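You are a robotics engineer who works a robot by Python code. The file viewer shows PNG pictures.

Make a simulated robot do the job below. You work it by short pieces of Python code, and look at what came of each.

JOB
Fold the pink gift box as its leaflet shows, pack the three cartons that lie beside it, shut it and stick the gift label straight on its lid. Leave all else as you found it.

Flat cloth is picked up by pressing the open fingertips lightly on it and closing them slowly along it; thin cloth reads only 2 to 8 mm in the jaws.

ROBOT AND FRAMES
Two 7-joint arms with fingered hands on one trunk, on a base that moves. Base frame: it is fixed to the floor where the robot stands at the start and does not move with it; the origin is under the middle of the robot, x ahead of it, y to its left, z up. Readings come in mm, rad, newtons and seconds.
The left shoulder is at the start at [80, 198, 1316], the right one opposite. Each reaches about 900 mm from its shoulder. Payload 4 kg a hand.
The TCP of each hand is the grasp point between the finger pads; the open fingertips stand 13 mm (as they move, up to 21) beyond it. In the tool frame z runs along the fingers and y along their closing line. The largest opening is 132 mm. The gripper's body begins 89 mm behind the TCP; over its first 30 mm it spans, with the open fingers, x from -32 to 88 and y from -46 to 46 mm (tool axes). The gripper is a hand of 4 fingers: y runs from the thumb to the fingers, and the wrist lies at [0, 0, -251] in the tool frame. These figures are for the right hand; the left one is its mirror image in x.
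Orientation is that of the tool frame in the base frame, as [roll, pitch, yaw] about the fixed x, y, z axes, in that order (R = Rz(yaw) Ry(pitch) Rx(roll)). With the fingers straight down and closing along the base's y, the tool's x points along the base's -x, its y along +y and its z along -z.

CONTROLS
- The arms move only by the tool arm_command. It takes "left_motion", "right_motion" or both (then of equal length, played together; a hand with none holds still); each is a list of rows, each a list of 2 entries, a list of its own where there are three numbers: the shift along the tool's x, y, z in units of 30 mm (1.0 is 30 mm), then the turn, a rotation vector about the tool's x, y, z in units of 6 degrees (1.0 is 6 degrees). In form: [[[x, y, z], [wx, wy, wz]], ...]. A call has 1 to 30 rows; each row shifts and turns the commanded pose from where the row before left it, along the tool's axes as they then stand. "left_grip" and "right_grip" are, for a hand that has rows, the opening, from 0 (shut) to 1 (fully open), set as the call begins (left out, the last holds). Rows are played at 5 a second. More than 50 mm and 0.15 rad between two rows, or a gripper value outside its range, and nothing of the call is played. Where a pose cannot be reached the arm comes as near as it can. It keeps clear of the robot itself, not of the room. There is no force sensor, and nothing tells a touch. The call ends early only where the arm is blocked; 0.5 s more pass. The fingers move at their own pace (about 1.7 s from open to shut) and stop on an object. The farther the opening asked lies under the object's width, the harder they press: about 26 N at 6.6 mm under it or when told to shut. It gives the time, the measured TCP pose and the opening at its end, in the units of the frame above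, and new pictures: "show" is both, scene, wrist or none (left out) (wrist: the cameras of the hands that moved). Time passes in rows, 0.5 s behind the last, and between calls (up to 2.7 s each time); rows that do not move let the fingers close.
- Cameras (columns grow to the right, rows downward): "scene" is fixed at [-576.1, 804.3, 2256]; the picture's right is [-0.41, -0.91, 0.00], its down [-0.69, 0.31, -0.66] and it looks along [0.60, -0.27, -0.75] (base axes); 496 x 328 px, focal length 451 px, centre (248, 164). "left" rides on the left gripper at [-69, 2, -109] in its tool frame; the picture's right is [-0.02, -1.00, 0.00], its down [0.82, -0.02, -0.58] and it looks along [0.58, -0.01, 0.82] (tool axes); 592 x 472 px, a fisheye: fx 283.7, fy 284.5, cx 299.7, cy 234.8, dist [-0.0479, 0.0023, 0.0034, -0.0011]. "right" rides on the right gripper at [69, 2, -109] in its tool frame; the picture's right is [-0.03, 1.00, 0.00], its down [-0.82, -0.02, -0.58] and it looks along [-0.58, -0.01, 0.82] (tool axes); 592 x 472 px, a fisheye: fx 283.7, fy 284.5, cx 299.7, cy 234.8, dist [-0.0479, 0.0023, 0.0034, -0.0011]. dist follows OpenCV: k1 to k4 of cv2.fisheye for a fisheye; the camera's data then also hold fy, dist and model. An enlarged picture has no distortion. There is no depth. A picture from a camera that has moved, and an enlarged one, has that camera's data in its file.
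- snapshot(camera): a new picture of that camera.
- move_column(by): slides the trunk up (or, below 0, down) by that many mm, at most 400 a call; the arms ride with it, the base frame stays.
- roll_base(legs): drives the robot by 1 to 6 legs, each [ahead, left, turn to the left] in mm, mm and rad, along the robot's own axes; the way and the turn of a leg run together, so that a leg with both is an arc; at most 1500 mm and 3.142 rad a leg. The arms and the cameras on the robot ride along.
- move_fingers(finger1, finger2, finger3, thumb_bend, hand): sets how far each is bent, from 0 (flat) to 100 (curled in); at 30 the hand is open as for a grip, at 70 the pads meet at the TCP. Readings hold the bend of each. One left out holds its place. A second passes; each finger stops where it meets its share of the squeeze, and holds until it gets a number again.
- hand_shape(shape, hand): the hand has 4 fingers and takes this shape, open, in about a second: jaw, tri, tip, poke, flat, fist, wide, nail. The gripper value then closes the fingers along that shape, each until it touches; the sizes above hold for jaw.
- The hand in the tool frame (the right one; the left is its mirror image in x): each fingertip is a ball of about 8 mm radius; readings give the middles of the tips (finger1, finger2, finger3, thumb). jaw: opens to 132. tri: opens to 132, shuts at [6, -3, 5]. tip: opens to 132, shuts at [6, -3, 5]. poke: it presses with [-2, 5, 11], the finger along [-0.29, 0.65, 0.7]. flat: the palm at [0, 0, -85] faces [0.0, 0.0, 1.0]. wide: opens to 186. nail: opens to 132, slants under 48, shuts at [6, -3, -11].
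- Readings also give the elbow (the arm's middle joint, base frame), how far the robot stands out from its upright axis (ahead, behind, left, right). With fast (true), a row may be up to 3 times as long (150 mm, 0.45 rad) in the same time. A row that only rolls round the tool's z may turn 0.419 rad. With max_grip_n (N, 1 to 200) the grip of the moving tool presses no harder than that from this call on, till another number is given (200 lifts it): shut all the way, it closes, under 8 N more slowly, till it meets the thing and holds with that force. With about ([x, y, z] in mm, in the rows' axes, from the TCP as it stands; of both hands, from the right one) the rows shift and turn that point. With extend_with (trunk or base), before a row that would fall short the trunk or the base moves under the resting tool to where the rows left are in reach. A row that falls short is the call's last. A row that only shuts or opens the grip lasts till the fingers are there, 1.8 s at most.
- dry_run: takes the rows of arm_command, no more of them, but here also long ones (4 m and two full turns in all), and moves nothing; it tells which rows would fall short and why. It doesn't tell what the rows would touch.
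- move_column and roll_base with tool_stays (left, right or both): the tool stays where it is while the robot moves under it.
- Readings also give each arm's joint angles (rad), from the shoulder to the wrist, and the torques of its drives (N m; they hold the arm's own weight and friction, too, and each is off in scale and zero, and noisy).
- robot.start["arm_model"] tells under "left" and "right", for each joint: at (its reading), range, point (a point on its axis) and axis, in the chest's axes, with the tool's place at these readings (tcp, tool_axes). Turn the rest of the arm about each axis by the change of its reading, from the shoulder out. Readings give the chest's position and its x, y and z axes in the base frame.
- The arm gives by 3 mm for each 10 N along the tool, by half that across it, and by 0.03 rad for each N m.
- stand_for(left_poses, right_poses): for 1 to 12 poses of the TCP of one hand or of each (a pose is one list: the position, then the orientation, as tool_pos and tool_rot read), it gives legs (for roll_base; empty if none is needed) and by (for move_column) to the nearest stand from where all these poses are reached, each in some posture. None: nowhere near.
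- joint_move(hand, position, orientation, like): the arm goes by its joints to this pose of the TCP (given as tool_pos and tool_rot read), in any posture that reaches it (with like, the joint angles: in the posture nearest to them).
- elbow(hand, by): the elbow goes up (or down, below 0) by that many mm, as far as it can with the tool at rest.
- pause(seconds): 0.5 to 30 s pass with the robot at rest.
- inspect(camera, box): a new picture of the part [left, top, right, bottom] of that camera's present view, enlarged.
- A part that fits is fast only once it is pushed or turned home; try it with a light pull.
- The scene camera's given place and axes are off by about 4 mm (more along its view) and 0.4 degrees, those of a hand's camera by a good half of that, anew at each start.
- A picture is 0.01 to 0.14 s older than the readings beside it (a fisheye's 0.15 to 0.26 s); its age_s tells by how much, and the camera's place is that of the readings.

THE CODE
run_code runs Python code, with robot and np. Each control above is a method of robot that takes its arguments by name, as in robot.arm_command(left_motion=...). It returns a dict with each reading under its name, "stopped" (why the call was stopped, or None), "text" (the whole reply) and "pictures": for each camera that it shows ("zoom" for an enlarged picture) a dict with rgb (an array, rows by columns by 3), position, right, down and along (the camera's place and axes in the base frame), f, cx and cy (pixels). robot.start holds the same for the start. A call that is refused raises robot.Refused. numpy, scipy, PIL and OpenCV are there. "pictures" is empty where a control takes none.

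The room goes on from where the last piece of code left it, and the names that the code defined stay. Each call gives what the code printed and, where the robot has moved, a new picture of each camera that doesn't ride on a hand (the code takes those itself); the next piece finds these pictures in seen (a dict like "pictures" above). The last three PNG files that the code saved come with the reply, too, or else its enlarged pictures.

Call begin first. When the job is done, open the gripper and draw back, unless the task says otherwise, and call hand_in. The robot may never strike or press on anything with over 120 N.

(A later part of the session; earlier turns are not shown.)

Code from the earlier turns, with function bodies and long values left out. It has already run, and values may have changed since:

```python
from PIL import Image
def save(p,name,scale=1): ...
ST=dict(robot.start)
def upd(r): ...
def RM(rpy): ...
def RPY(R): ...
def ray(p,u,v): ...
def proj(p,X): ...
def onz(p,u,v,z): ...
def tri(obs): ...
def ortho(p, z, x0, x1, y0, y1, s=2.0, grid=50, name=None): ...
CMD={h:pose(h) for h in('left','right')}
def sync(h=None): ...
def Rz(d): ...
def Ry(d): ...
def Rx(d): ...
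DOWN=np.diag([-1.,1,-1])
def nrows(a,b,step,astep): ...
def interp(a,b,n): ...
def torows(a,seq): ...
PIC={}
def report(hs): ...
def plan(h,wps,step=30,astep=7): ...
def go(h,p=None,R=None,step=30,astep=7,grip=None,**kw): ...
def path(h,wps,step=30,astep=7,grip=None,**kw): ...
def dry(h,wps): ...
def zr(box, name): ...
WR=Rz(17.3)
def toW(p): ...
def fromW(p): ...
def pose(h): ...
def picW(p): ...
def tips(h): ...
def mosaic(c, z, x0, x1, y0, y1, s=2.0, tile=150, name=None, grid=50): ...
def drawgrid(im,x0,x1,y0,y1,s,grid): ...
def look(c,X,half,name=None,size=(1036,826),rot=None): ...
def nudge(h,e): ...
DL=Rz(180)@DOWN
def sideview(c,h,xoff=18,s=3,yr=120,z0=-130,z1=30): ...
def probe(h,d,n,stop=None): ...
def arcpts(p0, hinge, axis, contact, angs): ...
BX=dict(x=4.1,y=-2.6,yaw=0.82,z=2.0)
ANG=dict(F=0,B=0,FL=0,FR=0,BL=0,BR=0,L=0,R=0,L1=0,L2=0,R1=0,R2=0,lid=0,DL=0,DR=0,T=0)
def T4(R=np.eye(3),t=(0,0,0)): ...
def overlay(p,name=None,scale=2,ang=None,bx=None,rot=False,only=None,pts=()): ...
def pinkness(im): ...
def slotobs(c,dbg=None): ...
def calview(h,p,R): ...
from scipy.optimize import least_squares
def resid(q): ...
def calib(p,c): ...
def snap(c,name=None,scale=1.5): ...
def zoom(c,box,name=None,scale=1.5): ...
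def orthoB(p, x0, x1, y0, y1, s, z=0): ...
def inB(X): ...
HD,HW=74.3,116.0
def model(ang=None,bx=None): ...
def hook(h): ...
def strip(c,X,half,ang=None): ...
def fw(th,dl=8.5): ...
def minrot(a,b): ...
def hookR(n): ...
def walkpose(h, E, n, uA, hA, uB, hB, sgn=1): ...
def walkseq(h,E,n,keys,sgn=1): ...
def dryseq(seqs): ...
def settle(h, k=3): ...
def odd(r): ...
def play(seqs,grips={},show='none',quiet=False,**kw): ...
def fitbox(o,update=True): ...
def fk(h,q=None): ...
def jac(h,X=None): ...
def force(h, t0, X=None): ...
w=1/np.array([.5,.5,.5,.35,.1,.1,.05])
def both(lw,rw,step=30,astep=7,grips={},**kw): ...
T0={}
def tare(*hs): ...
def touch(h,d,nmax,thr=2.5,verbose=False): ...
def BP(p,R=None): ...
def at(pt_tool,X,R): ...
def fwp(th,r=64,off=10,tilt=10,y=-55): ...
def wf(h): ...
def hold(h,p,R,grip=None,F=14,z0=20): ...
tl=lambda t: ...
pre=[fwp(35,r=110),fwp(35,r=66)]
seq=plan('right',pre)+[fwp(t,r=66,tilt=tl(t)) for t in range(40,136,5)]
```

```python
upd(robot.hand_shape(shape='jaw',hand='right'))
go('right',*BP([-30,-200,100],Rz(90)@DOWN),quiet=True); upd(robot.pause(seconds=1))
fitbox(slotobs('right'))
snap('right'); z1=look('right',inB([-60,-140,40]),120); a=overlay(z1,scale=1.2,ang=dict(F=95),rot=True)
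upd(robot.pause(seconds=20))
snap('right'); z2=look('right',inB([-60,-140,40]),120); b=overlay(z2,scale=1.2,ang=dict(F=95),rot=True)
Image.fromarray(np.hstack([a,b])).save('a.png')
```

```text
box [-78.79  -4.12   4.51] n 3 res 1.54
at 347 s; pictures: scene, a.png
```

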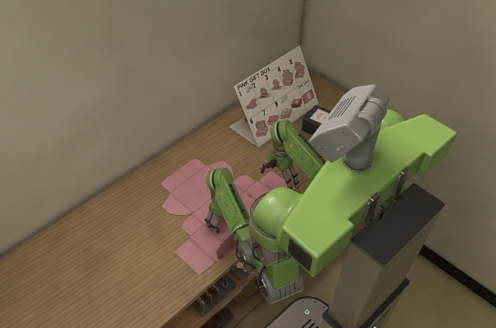

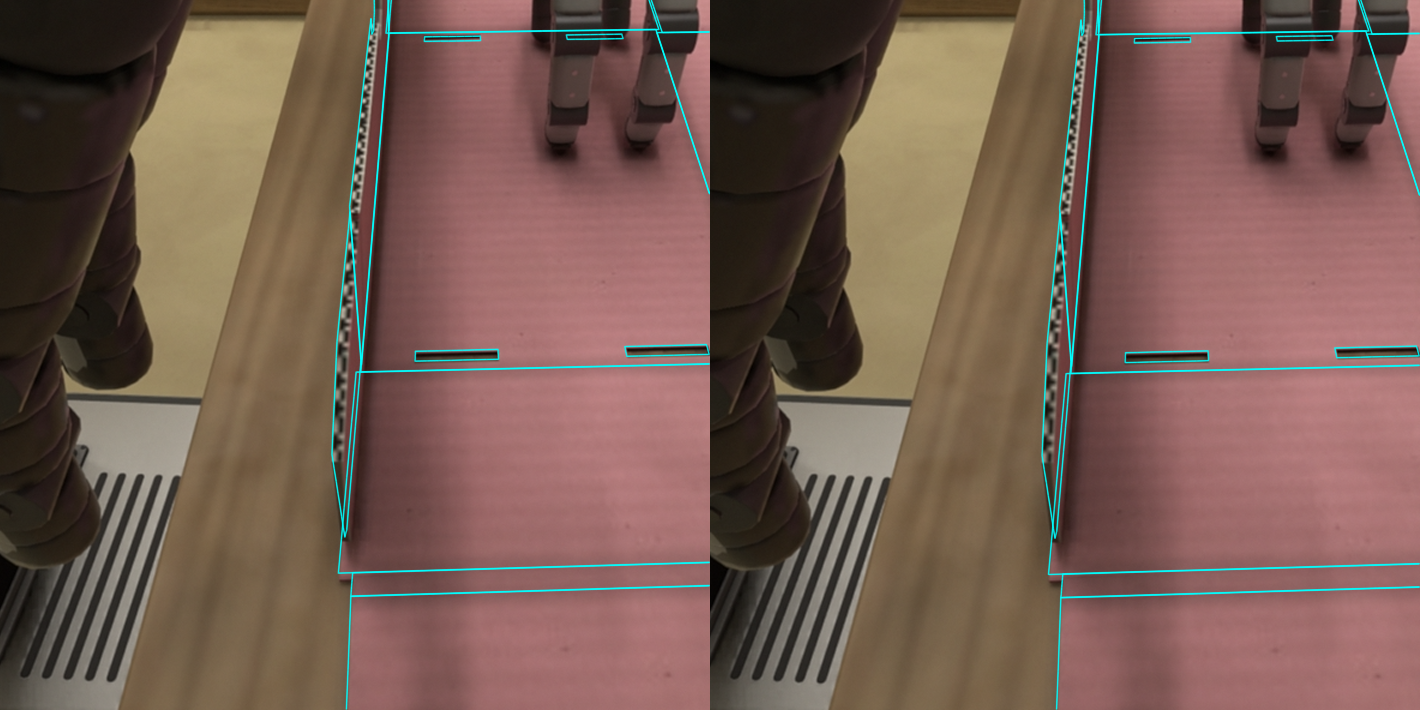

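```python
ANG['F']=96
from matplotlib.path import Path as MP
```

```text
Traceback (most recent call last):
  File "code47", line 3, in <module>
    from matplotlib.path import Path as MP
ModuleNotFoundError: No module named 'matplotlib'
at 347 s; pictures: none, as the robot has not moved
```

```python
ANG['F']=96
FG={0:[(40,-43),(25,-11),(6,5)],0.25:[(50,-47),(39,-13),(24.5,5)],0.5:[(58,-50),(51,-15),(40,5)],1:[(65,-55),(73,-19),(74,5)]}
def handsph(h,g,fingers=None):
    ks=sorted(FG); A=np.array([FG[k] for k in ks]); J=[(29,-92)]+[(np.interp(g,ks,A[:,i,0]),np.interp(g,ks,A[:,i,1])) for i in range(3)]
    m=1 if h=='right' else -1; S=[];N=[]
    for nm,x,s in(('f1',18,1),('f2',-18,1),('f3',-18,-1),('th',18,-1)):
        JJ=J if not fingers or nm not in fingers else fingers[nm]
        for i,(r,ln) in enumerate(((10,'prox'),(9,'mid'),(8.3,'tip'))):
            for t in np.linspace(0,1,(9,7,6)[i])[1:]:
                y,z=np.array(JJ[i])*(1-t)+np.array(JJ[i+1])*t; S.append((x*m,y*s,z,r)); N.append(nm+'.'+ln)
    for x in(-20,0,20):
        for y in(-31,-10,10,31):
            for z in(-104,-125): S.append((x,y,z,15)); N.append('palm')
    for x in(45,60,73): S.append((x*m,0,-114,16)); N.append('cam')
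    for z in(-150,-175,-200): S.append((0,0,z,42)); N.append('neck')
    S.append((0,0,-251,58)); N.append('wrist')
    return np.array(S,float),np.array(N)
def polydist(Pl,Q):
    # Q: n x 3 in panel frame, Pl: polygon 2D
    A=Pl;B=np.roll(Pl,-1,0); q=Q[:,None,:2]; d=B-A
    t=np.clip(((q-A)*d).sum(2)/(d*d).sum(1),0,1); e=np.linalg.norm(q-(A+t[...,None]*d),axis=2).min(1)
    y=Q[:,1:2];x=Q[:,0:1]
    cr=((A[:,1]>y)!=(B[:,1]>y))&(x<(B[:,0]-A[:,0])*(y-A[:,1])/(B[:,1]-A[:,1]+1e-12)+A[:,0])
    e[cr.sum(1)%2==1]=0
    return np.hypot(e,Q[:,2])
def clear(h,ps,g,ang=None,bx=None,thr=8,fingers=None):
    S,N=handsph(h,g,fingers); X=ps[0]+S[:,:3]@ps[1].T; F,P=model(ang,bx); out={}
    for n in P:
        if n[0]=='s': continue
        M=np.linalg.inv(F[n]); Q=X@M[:3,:3].T+M[:3,3]; Pl=(P[n]@M[:3,:3].T+M[:3,3])[:,:2]
        d=polydist(Pl,Q)-S[:,3]-1; i=d.argmin()
        if d[i]<thr: out[n]=(round(float(d[i]),1),str(N[i]))
    on=X[:,0]+S[:,3]>-204-0.049*X[:,1]; d=np.where(on,X[:,2]-S[:,3],999); i=d.argmin()
    if d[i]<thr: out['table']=(round(float(d[i]),1),str(N[i]))
    return out
def frame(z,y):
    z=np.array(z,float);z/=np.linalg.norm(z); y=np.array(y,float); y-=z*(y@z); y/=np.linalg.norm(y); return np.stack([np.cross(y,z),y,z],1)
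BXs=dict(BX)
BX.update(x=-112,y=-4,yaw=2.8)
def lidpose(th,al,be,r=160,yy=-150,off=-9.5,tipy=-33):
    t=np.radians(th); er=np.array([np.cos(t),0,np.sin(t)]); en=np.array([-np.sin(t),0,np.cos(t)]); a=np.radians(al)
    z=np.cos(a)*np.array([0,1,0])-np.sin(a)*en+be*er; R=frame(z,en)
    c=np.array([HD,yy,0])+r*er+off*en
    return at((0,tipy,5),inB(c),Rz(BX['yaw'])@R)
for th,al,be in((0,45,.3),(10,45,.3),(30,40,.2),(60,30,0),(90,20,-.2)):
    ps=lidpose(th,al,be,off=-9.5 if th else 9); print(th,ps[0],clear('right',ps,0.4,dict(B=th)))
print(dryseq({'right':plan('right',[(lidpose(0,45,.3,off=60)),lidpose(0,45,.3,off=9)],step=100,astep=20)+[lidpose(th,45-th*25/90,.3-th*.5/90) for th in range(10,91,10)]}))
BX.update(BXs)
```

```text
0 [ 135.79 -124.85   38.67] {'DR': (-0.9, 'f3.tip'), 'table': (2.1, 'f3.tip')}
10 [ 130.1  -125.13   48.94] {'DR': (-6.0, 'th.mid')}
30 [ 101.21 -127.36  100.83] {'DR': (-3.4, 'th.mid')}
60 [  30.18 -135.04  151.35] {'DR': (0.9, 'f3.tip')}
90 [ -54.   -145.12  160.68] {'DR': (1.0, 'f3.tip')}
right hand would fall short: row 5, 6, 7, 8, 9, 10, 11, 12, 13, 14, 15, 16, 17 (row 5: joint 5 at its end (1 is at the shoulder); short by 11.0 mm and 0.087 rad; another posture of the arm reaches the last pose; with extend_with the robot looks for a place from which the rows are in reach)
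at 347 s; pictures: scene
```

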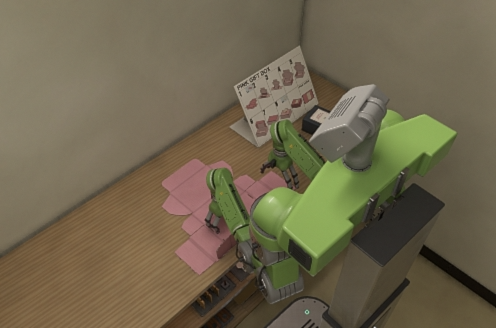

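```python
def jmove(h,p,R,like=None):
    a=dict(hand=h,position=[float(v) for v in fromW(p)],orientation=[float(v) for v in RPY(WR@R)])
    if like is not None: a['like']=[float(v) for v in like]
    r=upd(robot.joint_move(**a)); print(odd(r),r['stopped']); CMD[h]=(np.array(p,float),R); report([h]); print(ST[h+'_joint angles'])
go('right',[-40,-270,260],Ry(-25)@DOWN); print(ST['right_joint angles'])
q=list(ST['right_joint angles']); 
jmove('right',[-40,-270,260],Ry(-25)@DOWN,like=q[:4]+[0.8,-2.2,-0.6])
snap('scene','s.png');
```

```text
right pos [ -37.87 -269.22  259.9 ] err [ 2.13  0.78 -0.1 ] aerr [0.5  0.19 0.1 ] w 132.0 t 350.5
[0.199, -0.421, 1.304, 1.513, 2.185, 2.59, 0.374]
 None
right pos [ -39.9  -270.36  259.1 ] err [ 0.1  -0.36 -0.9 ] aerr [ 0.08 -0.21  0.08] w 132.0 t 357.6
[0.199, -0.567, 1.534, 1.367, 1.033, -2.443, -0.784]
at 358 s; pictures: scene, s.png
```

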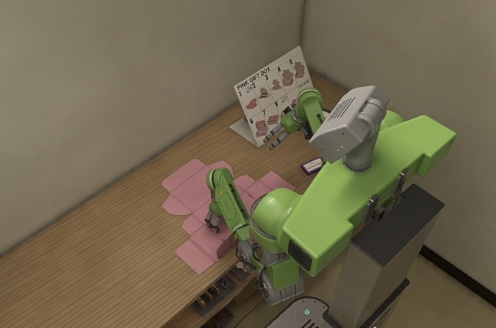

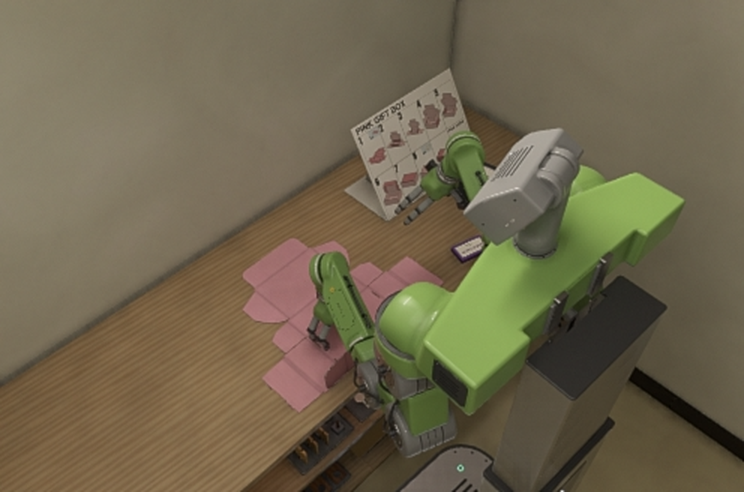

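```python
print(settle('right'))
BX.update(x=-112,y=-4,yaw=2.8)
for yy in(-155,):
  for th,al,be in((0,40,.25),(10,36,.25),(30,32,.2),(60,26,0),(90,20,-.2)):
    ps=lidpose(th,al,be,yy=yy,off=-9.5 if th else 9); print(th,ps[0],clear('right',ps,0.4,dict(B=th)))
print(dryseq({'right':plan('right',[(lidpose(0,40,.25,off=60,yy=-190)),lidpose(0,40,.25,off=9)],step=100,astep=20)+[lidpose(th,40-th*20/90,.25-th*.45/90) for th in range(10,91,10)]}))
BX.update(BXs)
Rp=Ry(6)@Rz(-90)@DL
pin=BP([-HD+4.5,0,45],Rp)
print(dry('left',[(CMD['left'][0]+[0,0,100],None),(pin[0]+[0,0,70],pin[1]),pin,(pin[0]+[-25,0,100],pin[1])]))
```

```text
[[ 0.36 -0.87 -1.2 ]
 [ 0.48 -0.8  -0.8 ]
 [ 0.59  1.57 -0.2 ]]
0 [ 133.98 -131.29   39.92] {'DR': (-0.9, 'f3.tip'), 'table': (2.1, 'f3.tip')}
10 [ 127.2  -133.41   50.69] {'DR': (-0.2, 'th.mid'), 'table': (7.4, 'th.mid')}
30 [  99.49 -136.29  101.92] {'DR': (0.9, 'th.tip')}
60 [  29.87 -142.26  151.74] {'DR': (0.9, 'f3.tip')}
90 [ -53.76 -150.11  160.68] {'DR': (1.0, 'f3.tip')}
every row is in reach
every row is in reach
left fingertips at the last pose, as now bent (base frame): [[208.0, 392.0, 947.0], [220.0, 358.0, 947.0], [302.0, 391.0, 938.0], [289.0, 425.0, 937.0]]
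at 360 s; pictures: scene
```

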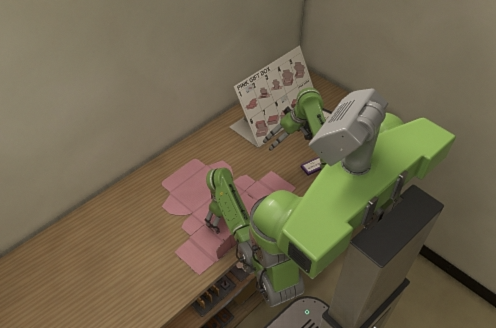

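```python
go('left',CMD['left'][0]+[0,0,20],quiet=True,step=8)
path('left',[(CMD['left'][0]+[0,0,85],None),(pin[0]+[5,0,70],pin[1])],grip=0.4)
go('left',*pin,step=12)
go('left',grip=0,max_grip_n=20); upd(robot.pause(seconds=1)); print(ST['left_width'],ST['left_fingertips'])
go('right',[90,-250,110],lidpose(0,40,.25)[1],grip=0.4,quiet=True)
go('left',pin[0]+[-25,0,100],step=8)
snap('scene'); look('scene',inB([80,0,40]),110,'s.png'); snap('right'); Image.fromarray(PIC['right']['rgb']).rotate(180).resize((1184,944),Image.LANCZOS).save('r.png')
```

```text
left pos [-143.51   -9.14  116.7 ] err [-0.14  0.48 -0.3 ] aerr [-0.05 -0.07  0.12] w 52.0 t 364.6
left pos [-147.58   -9.44   47.2 ] err [0.79 0.18 0.2 ] aerr [0.17 0.01 0.35] w 52.0 t 366.2
left pos [-147.52   -9.25   47.  ] err [ 0.85  0.37 -0.  ] aerr [0.17 0.01 0.24] w 0.0 t 368.5
0.0 [[-18.4, 9.3, 4.9], [17.8, 8.8, 5.4], [17.8, -5.3, 3.7], [-18.9, -3.7, 5.3]]
left pos [-172.91   -8.04  147.4 ] err [0.45 1.57 0.4 ] aerr [ 0.06 -0.    0.35] w 0.0 t 375.7
at 376 s; pictures: scene, s.png, r.png
```

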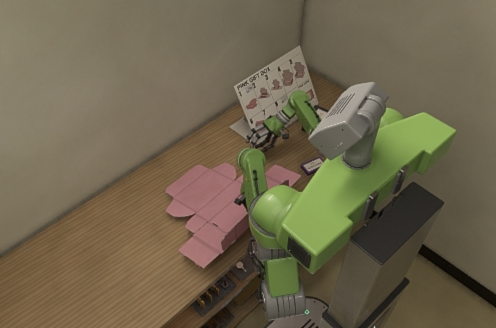

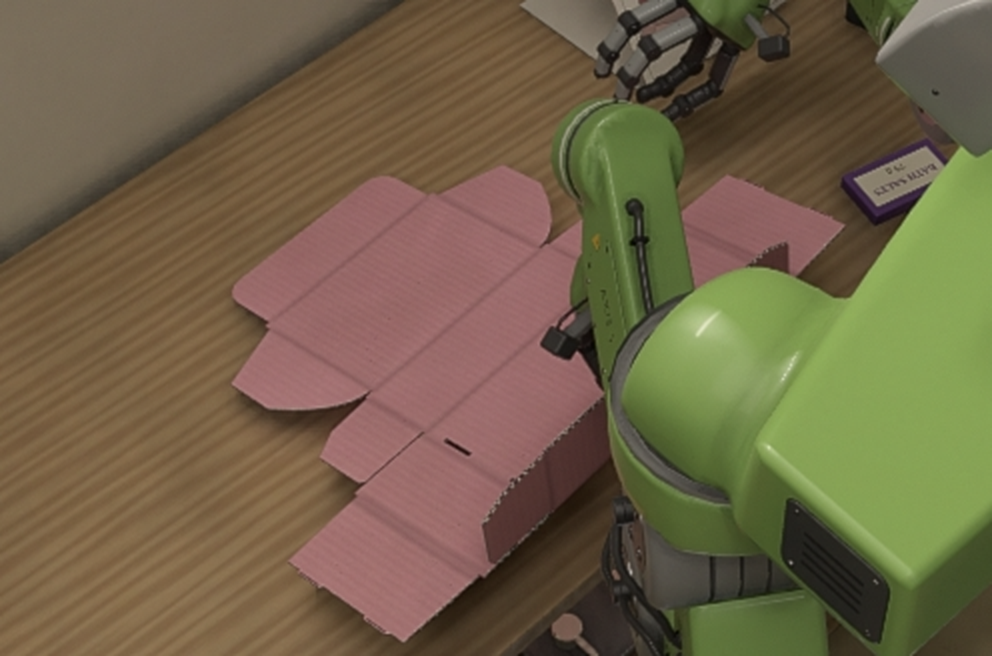

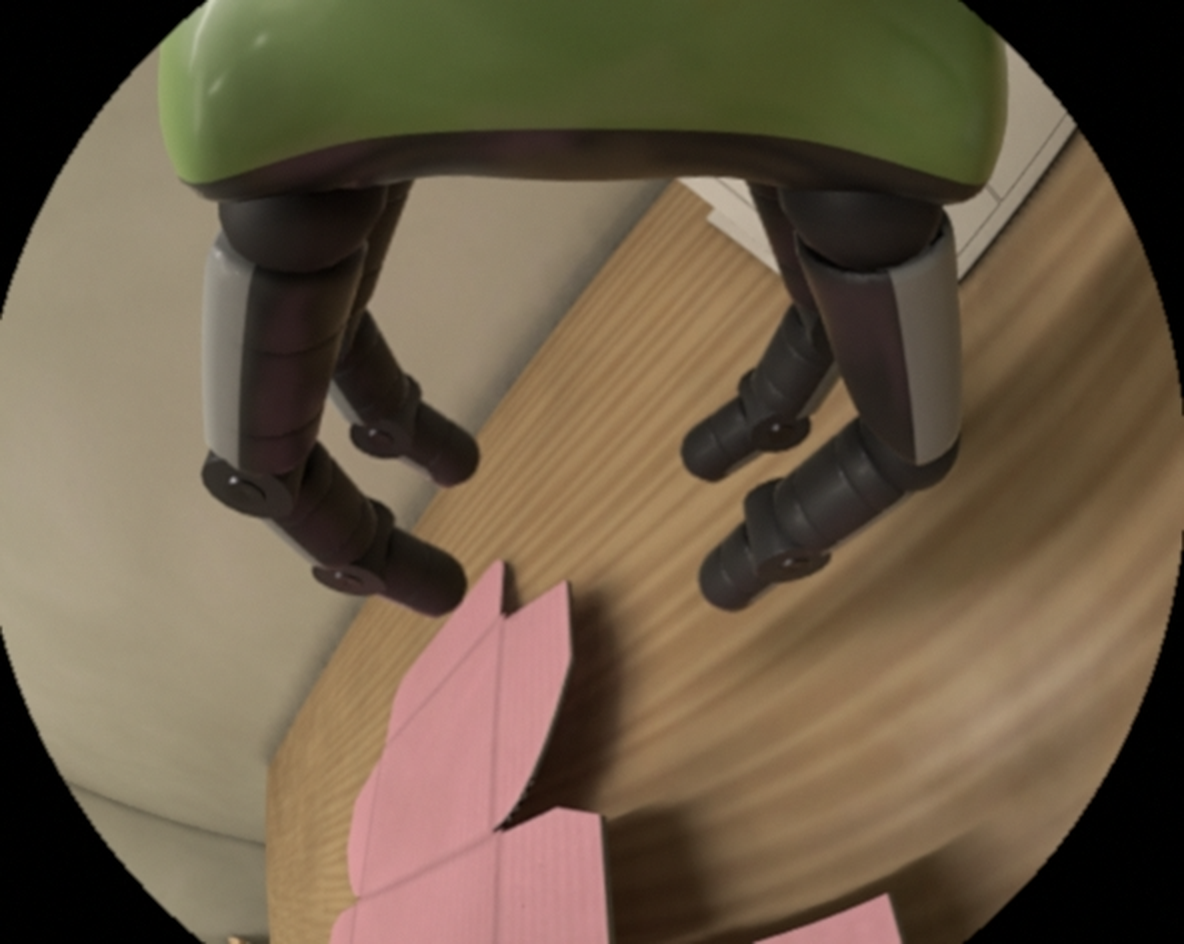

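```python
BX['pitch']=0; BX['roll']=0
_model=model
def model(ang=None,bx=None):
    b=dict(BX); b.update(bx or {})
    F,P=_model(ang,dict(x=0,y=0,z=0,yaw=0)); B=T4(Rz(b['yaw'])@Ry(b['pitch'])@Rx(b['roll']),(b['x'],b['y'],b['z']))
    return {n:B@F[n] for n in F},{n:P[n]@B[:3,:3].T+B[:3,3] for n in P}
def unrot(p,u,v,s=2):
    H,Wd=p['rgb'].shape[:2]; return (Wd-u/s,H-v/s)
def fitpts(obs,free,prior=None,update=False):
    # obs: (pic,(u,v),panel,(lx,ly)); free: names in BX or ANG
    x0=np.array([BX[k] if k in BX else ANG[k] for k in free],float)
    def f(q):
        d=dict(zip(free,q)); F,_=model({k:v for k,v in d.items() if k in ANG},{k:v for k,v in d.items() if k in BX}); r=[]
        for p,(u,v),n,l in obs:
            X=(F[n]@np.array([l[0],l[1],l[2] if len(l)>2 else 0,1]))[:3]; o,dd=ray(p,u,v); e=X-o; r+=list(e-dd*(e@dd))
        r+=list((q-x0)*np.array([(prior or {}).get(k,0.005) for k in free])); return np.array(r)
    s=least_squares(f,x0); d=dict(zip(free,s.x.round(1).tolist())); print(d,'res',np.linalg.norm(s.fun[:3*len(obs)].reshape(-1,3),axis=1).round(1))
    if update:
        for k,v in d.items(): (BX if k in BX else ANG)[k]=v
    return d
p=PIC['right']
obs=[(p,unrot(p,568,581),'DR',(66,115)),(p,unrot(p,571,659),'DR',(66,64.5)),(p,unrot(p,498,830),'DR',(0,2.5)),(p,unrot(p,604,817),'BR',(70,57.5)),(p,unrot(p,560,808),'BR',(45,70.5)),(p,unrot(p,889,894),'R2',(73,69)),(p,unrot(p,504,615),'lid',(145,-105))]
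BX.update(x=-104,z=85,pitch=13)
d=fitpts(obs,['x','y','z','yaw','pitch','roll'],update=True)
F,P=model(); print(P['DR'],P['T'][4:6],P['floor'])
overlay(p,'r.png',rot=True);
```

```text
{'x': -108.7, 'y': 1.5, 'z': 72.1, 'yaw': 5.6, 'pitch': 11.7, 'roll': -0.6} res [0.4 0.6 0.9 0.3 0.7 0.4 0.3]
[[  49.9   -88.45   42.35]
 [  52.85  -98.21   42.05]
 [  59.4  -109.62   41.06]
 [  68.29 -119.8    39.55]
 [  86.36 -133.1    36.25]
 [ 116.9  -148.19   30.46]
 [ 166.12 -143.36   20.22]
 [ 182.93  -75.4    14.67]] [[253.81 -41.33  -0.91]
 [238.26 113.89  -2.51]] [[-169.54 -121.02   88.36]
 [ -24.73 -106.82   58.22]
 [ -47.86  124.02   55.84]
 [-192.67  109.82   85.98]]
at 376 s; pictures: r.png
```

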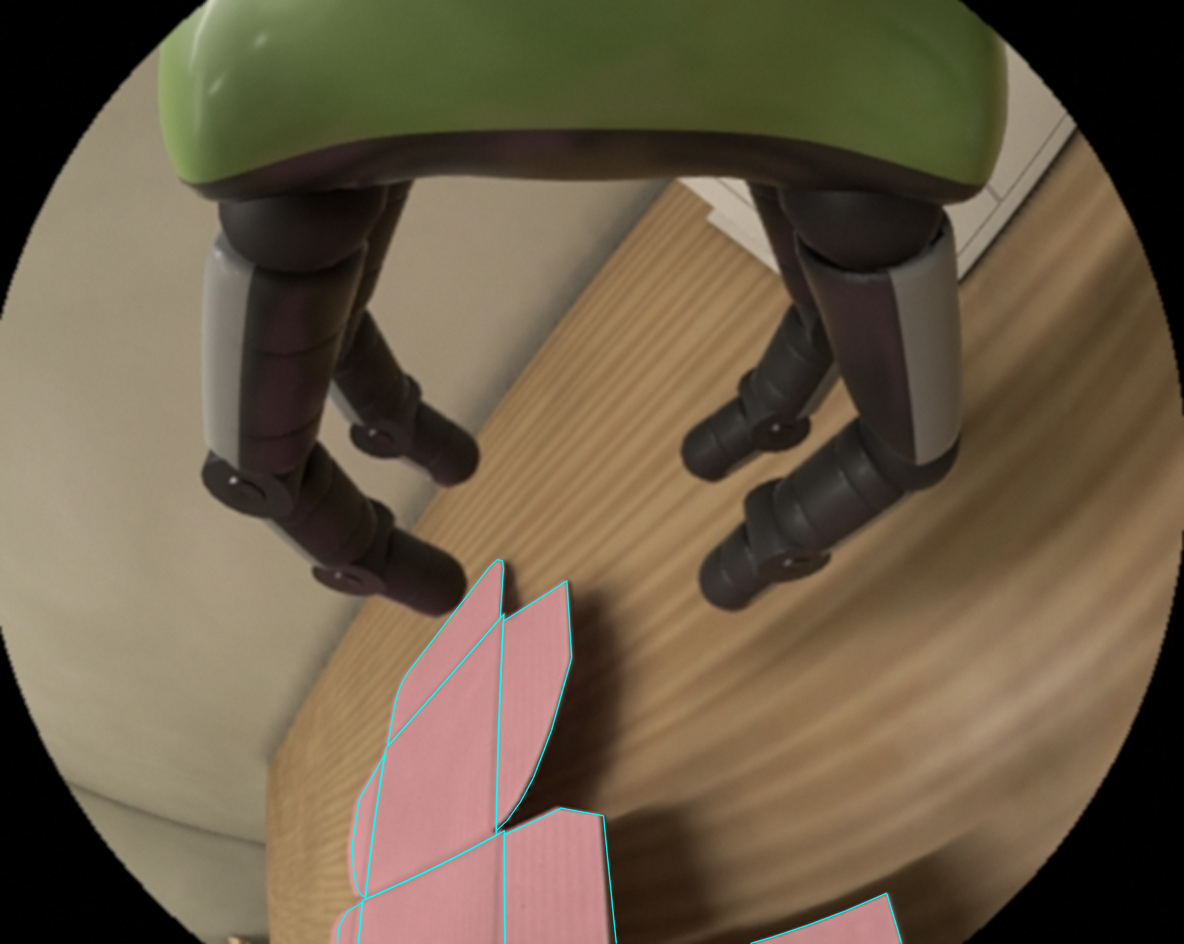

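```python
go('left',CMD['left'][0]+[0,0,25],step=8,quiet=True)
RAMP=dict(BX); RAMP.update(z=BX['z']+23,pitch=15,x=BX['x']-1)
BX.update(x=-109,y=1.5,z=2,pitch=0,roll=0,yaw=5.6)
w=[lidpose(0,40,.25,r=152,yy=-200,off=40),lidpose(0,40,.25,r=152,yy=-195,off=9.5),lidpose(0,40,.25,r=152,yy=-152,off=9.5)]
for ps in w: print(ps[0],clear('right',ps,0.4,bx=RAMP,thr=15))
print(dry('right',w))
path('right',w[:2],step=15)
overlay(snap('right'),'a.png',rot=True,bx=RAMP)
go('right',*w[2],step=8)
overlay(snap('right'),'r.png',rot=True,bx=RAMP);
```

```text
NOTE: None left hand out of reach, approached as far as the arm can: row 4 (row 4: joint 3, 6 at its end (1 is at the shoulder); short by 7.0 mm and 0.0 rad) ['stopped', 'text', 'left hand out of reach, approached as far as the arm can', 'pictures']
left pos [-173.61   -7.93  165.1 ] err [-0.24  1.68 -6.9 ] aerr [ 0.07 -0.12  0.35] w 0.0 t 376.6
Traceback (most recent call last):
  File "code53", line 2, in <module>
    go('left',CMD['left'][0]+[0,0,25],step=8,quiet=True)
    ~~^^^^^^^^^^^^^^^^^^^^^^^^^^^^^^^^^^^^^^^^^^^^^^^^^^
  File "code4", line 51, in go
    return play({h:plan(h,[(p,R)],step,astep)},{h:grip},**kw)
  File "code34", line 20, in play
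    raise RuntimeError('motion ended early')
RuntimeError: motion ended early
at 377 s; pictures: scene
```

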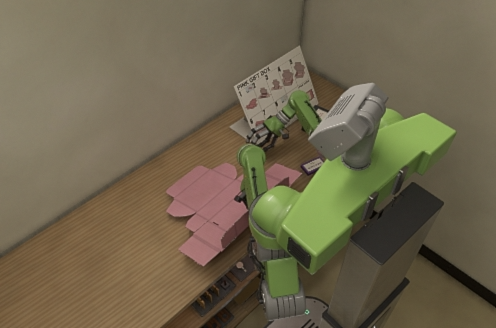

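```python
RAMP=dict(BX); RAMP.update(z=BX['z']+16,pitch=14,x=BX['x']-1)
BX.update(x=-109,y=1.5,z=2,pitch=0,roll=0,yaw=5.6)
w=[lidpose(0,40,.25,r=152,yy=-200,off=40),lidpose(0,40,.25,r=152,yy=-195,off=9.5),lidpose(0,40,.25,r=152,yy=-152,off=9.5)]
for ps in w: print(ps[0],clear('right',ps,0.4,bx=RAMP,thr=15))
print(dry('right',w))
path('right',w[:2],step=15)
overlay(snap('right'),'a.png',rot=True,bx=RAMP)
go('right',*w[2],step=8)
overlay(snap('right'),'r.png',rot=True,bx=RAMP);
```

```text
[ 139.34 -159.19   70.92] {'DR': (14.9, 'th.tip')}
[ 138.85 -154.21   40.42] {'table': (2.6, 'f3.tip')}
[ 134.65 -111.42   40.42] {'DR': (8.1, 'f3.tip'), 'table': (2.6, 'f3.tip')}
every row is in reach
right fingertips at the last pose, as now bent (base frame): [[560.0, 408.0, 864.0], [596.0, 411.0, 864.0], [599.0, 368.0, 811.0], [564.0, 365.0, 811.0]]
right pos [ 138.58 -152.3    41.2 ] err [-0.27  1.91  0.78] aerr [ 0.03  0.11 -0.32] w 53.1 t 379.8
right pos [ 135.12 -111.63   39.4 ] err [ 0.46 -0.22 -1.02] aerr [-0.04  0.07 -0.32] w 53.1 t 381.6
at 382 s; pictures: scene, a.png, r.png
```

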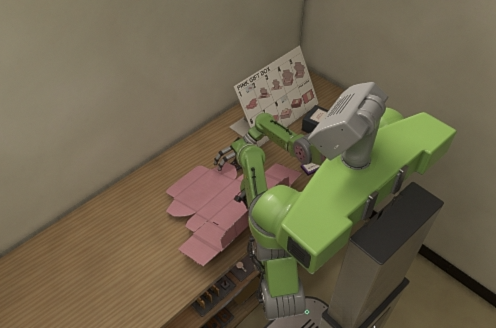

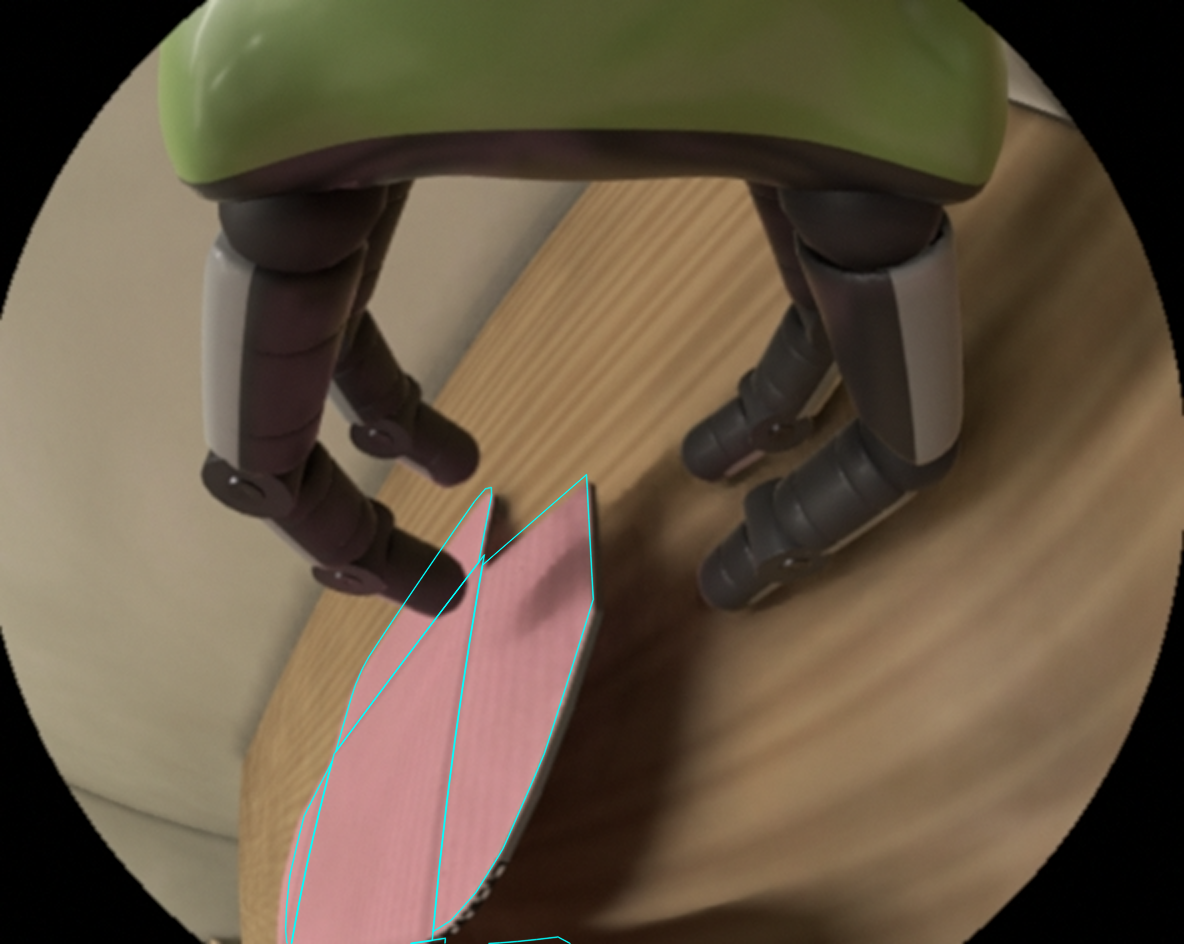

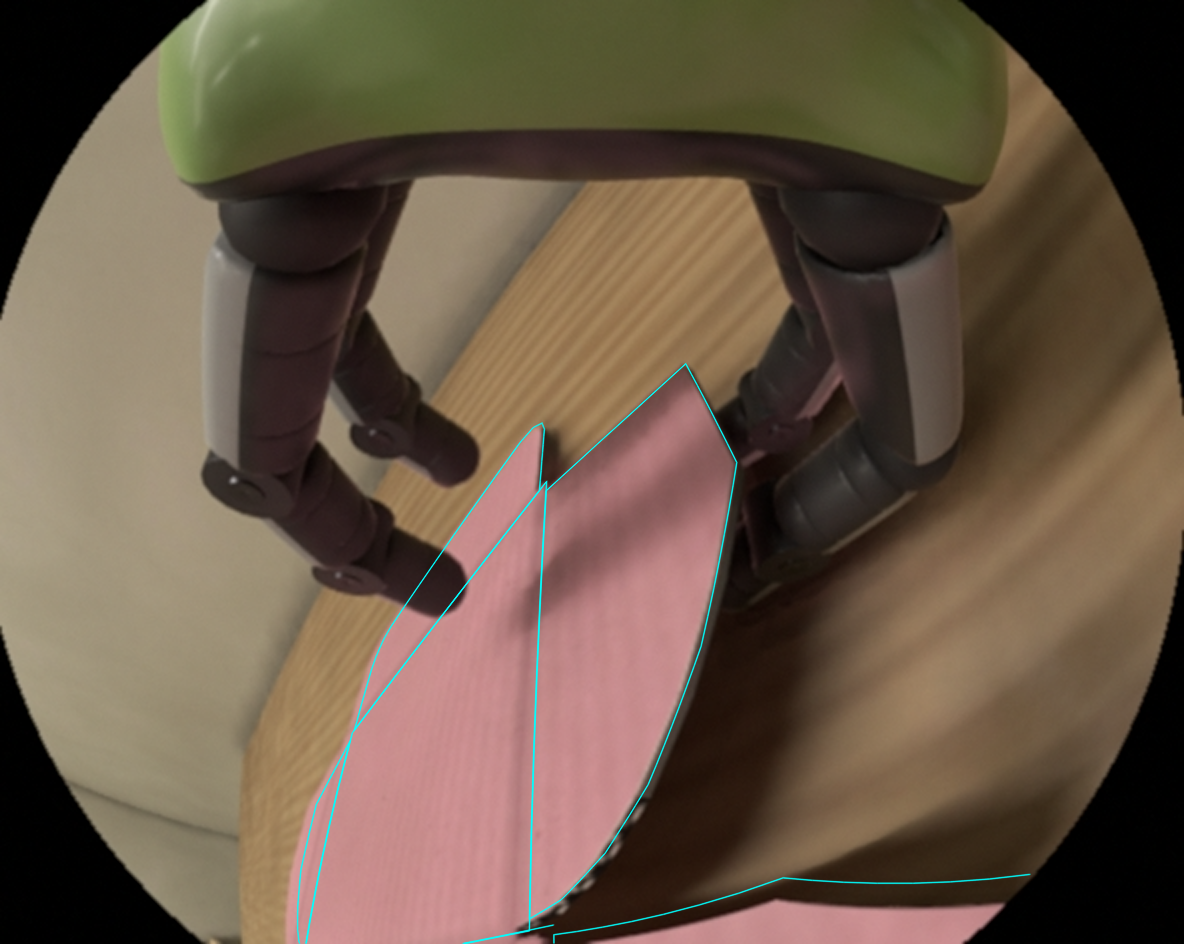

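```python
p=CMD['left'][0].copy()
go('left',[p[0],p[1],62],step=8)
touch('left',[0,0,-3],6,thr=3,verbose=True)
go('left',grip=0.4,max_grip_n=200,quiet=True); upd(robot.pause(seconds=1))
go('left',CMD['left'][0]+[0,0,65],step=15,quiet=True)
go('left',*BP([0,20,120],DL),quiet=True,grip=1)
upd(robot.pause(seconds=1))
o=slotobs('left'); fitbox(o)
overlay(snap('left'),'l.png',rot=True);overlay(snap('right'),'r.png',rot=True);
```

```text
left pos [-175.63   -8.35   62.3 ] err [-2.02 -0.42  0.3 ] aerr [-0.5  -0.21 -0.23] w 0.0 t 384.6
[-173.61   -7.93   59.  ] [0.33 1.05 0.1 ] [-0.77  0.4   1.04]
[-173.61   -7.93   56.  ] [-0.91 -0.24 -0.6 ] [-1.01  0.49  2.39]
[-173.61   -7.93   53.  ] [-1.73 -0.51 -0.8 ] [0.04 0.11 1.81]
[-173.61   -7.93   50.  ] [-1.01 -1.57 -1.8 ] [-0.39  0.25  1.56]
[-173.61   -7.93   47.  ] [-0.15 -1.84  0.1 ] [-1.53  1.3   5.86]
left touch cmd [-173.61   -7.93   47.  ] pos [-173.77   -9.77   47.1 ] f [-1.53  1.3   5.86]
Traceback (most recent call last):
  File "code55", line 9, in <module>
    o=slotobs('left'); fitbox(o)
                       ~~~~~~^^^
  File "code37", line 3, in fitbox
    A=np.array([[ (1,1),(1,-1),(-1,1),(-1,-1)][i] for i,_,_,_ in o])*np.array([39.2,109.3]); Bm=np.array([X[:2] for _,X,_,_ in o])
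      ~~~~~~~~~~~~~~~~~~~~~~~~~~~~~~~~~~~~~~~~~~~~~~~~~~~~~~~~~~~~~~^~~~~~~~~~~~~~~~~~~~~~~
ValueError: operands could not be broadcast together with shapes (0,) (2,)
at 396 s; pictures: scene, 607_zoom.png, 608_zoom.png, 609_zoom.png
```

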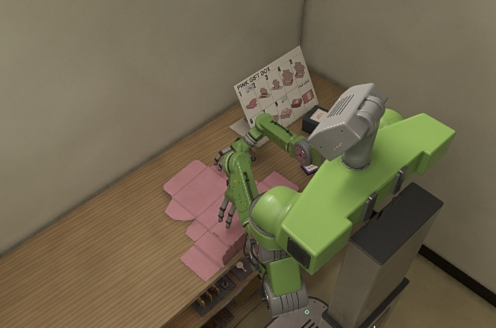

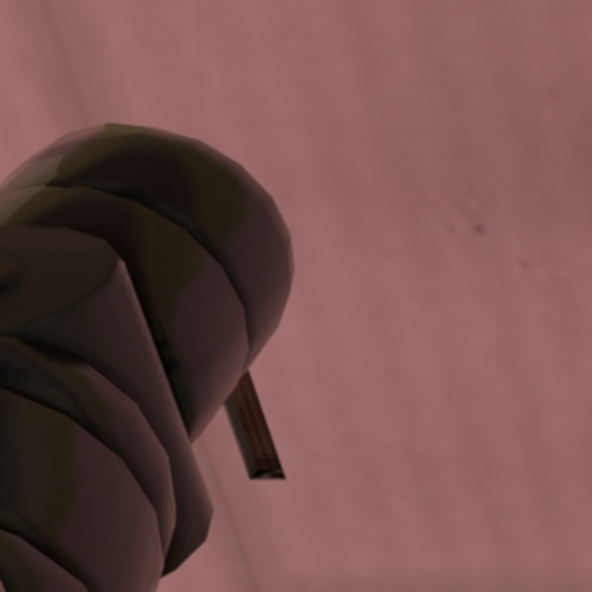

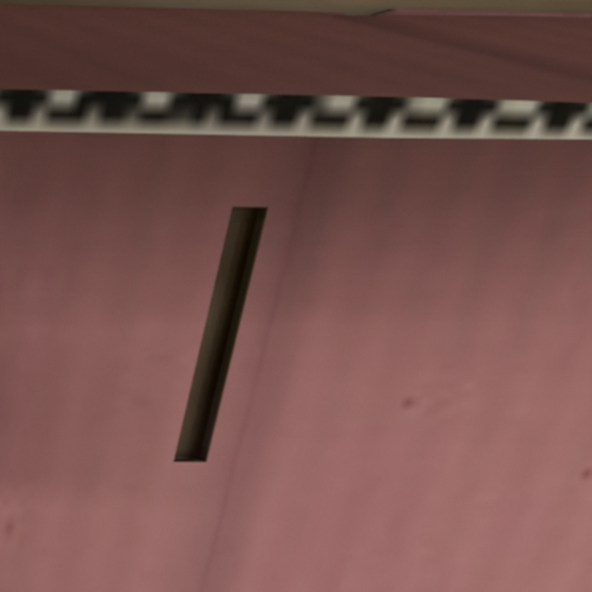

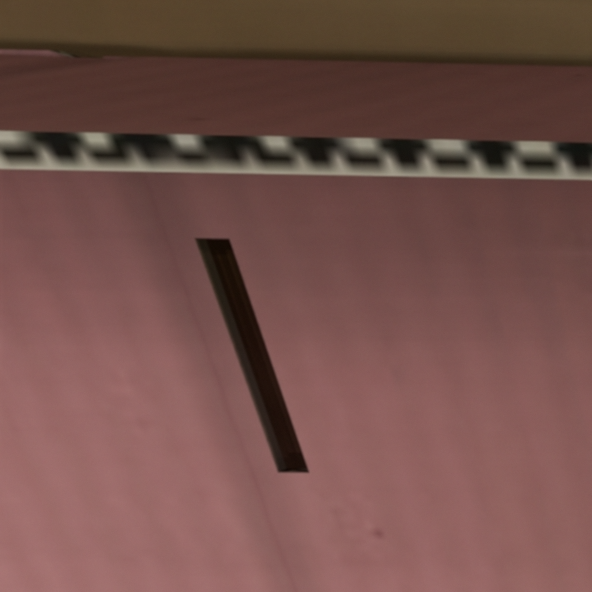

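```python
overlay(snap('left'),'l.png',rot=True);overlay(snap('right'),'r.png',rot=True);
```

```text
at 396 s; pictures: l.png, r.png
```

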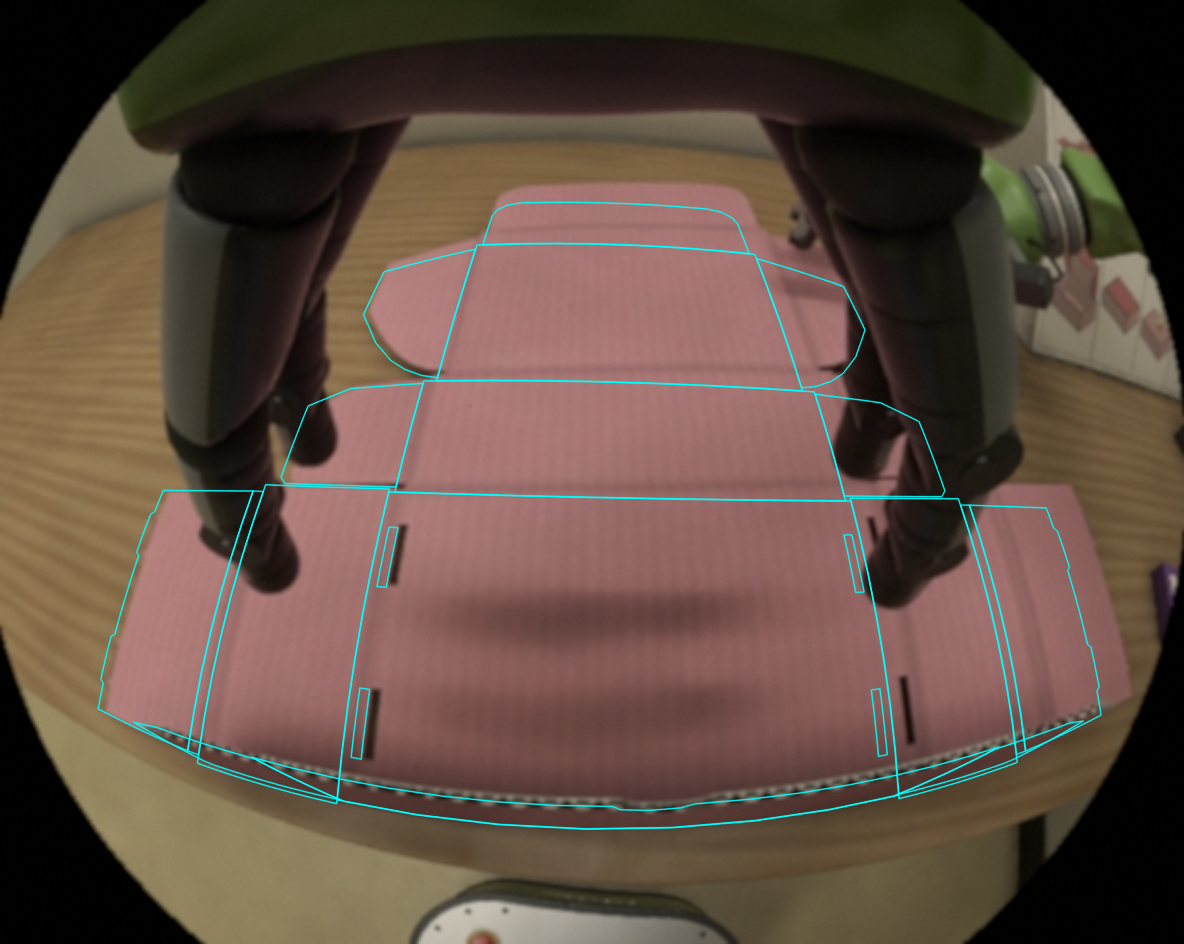

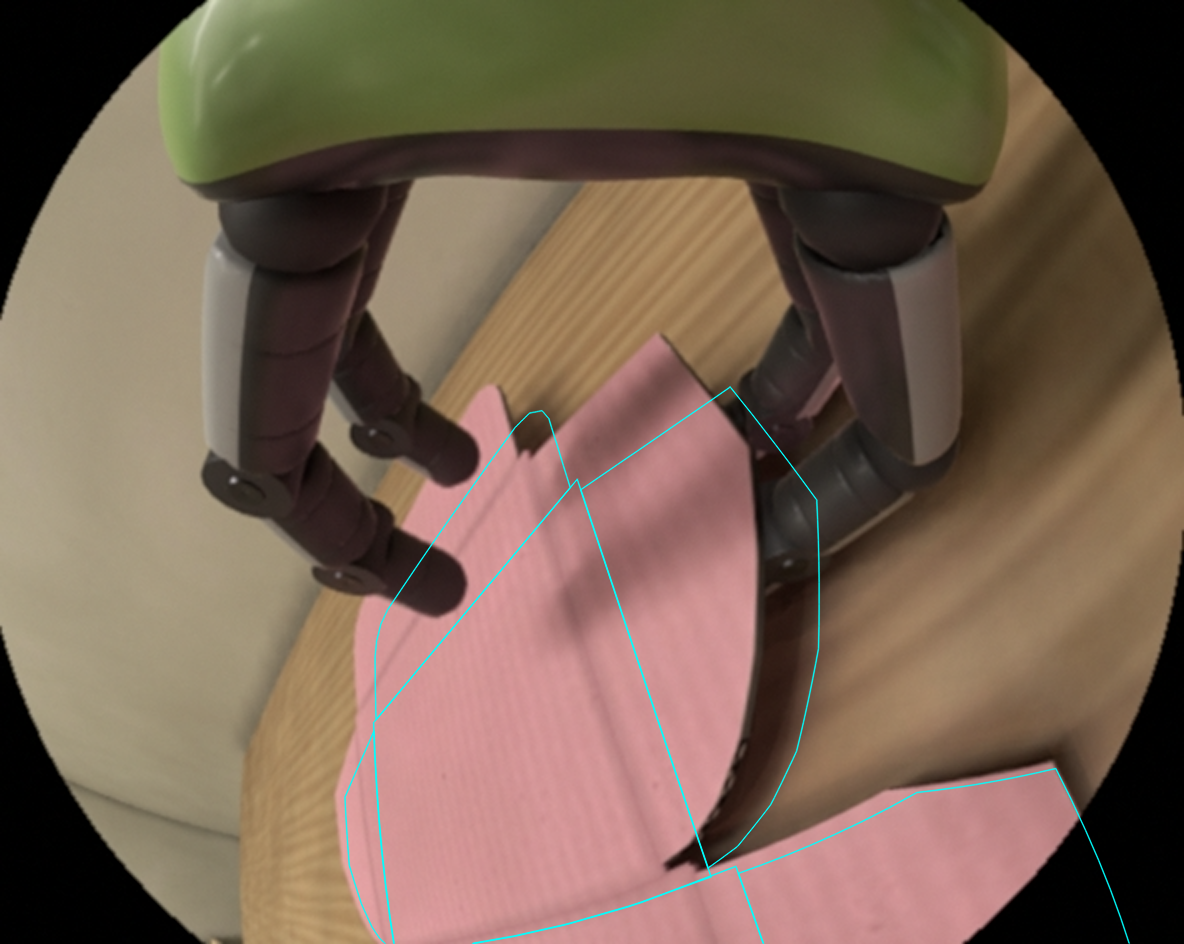

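```python
BX.update(x=-108,y=-5,yaw=6.3)
go('left',*BP([-12,0,45],DL),quiet=True); go('left',*BP([-12,0,18],DL),quiet=True,step=5); touch('left',[0,0,-2.5],12,thr=17)
upd(robot.pause(seconds=.5))
o=slotobs('left'); print(len(o))
if o: fitbox(o)
overlay(snap('left'),'l.png',rot=True,ang=dict(B=6));overlay(snap('right'),'r.png',rot=True,ang=dict(B=6));
```

```text
left touch cmd [-119.93   -6.32    5.  ] pos [-120.68  -10.17   13.5 ] f [-7.67  2.56 22.95]
0
at 404 s; pictures: scene, l.png, r.png
```

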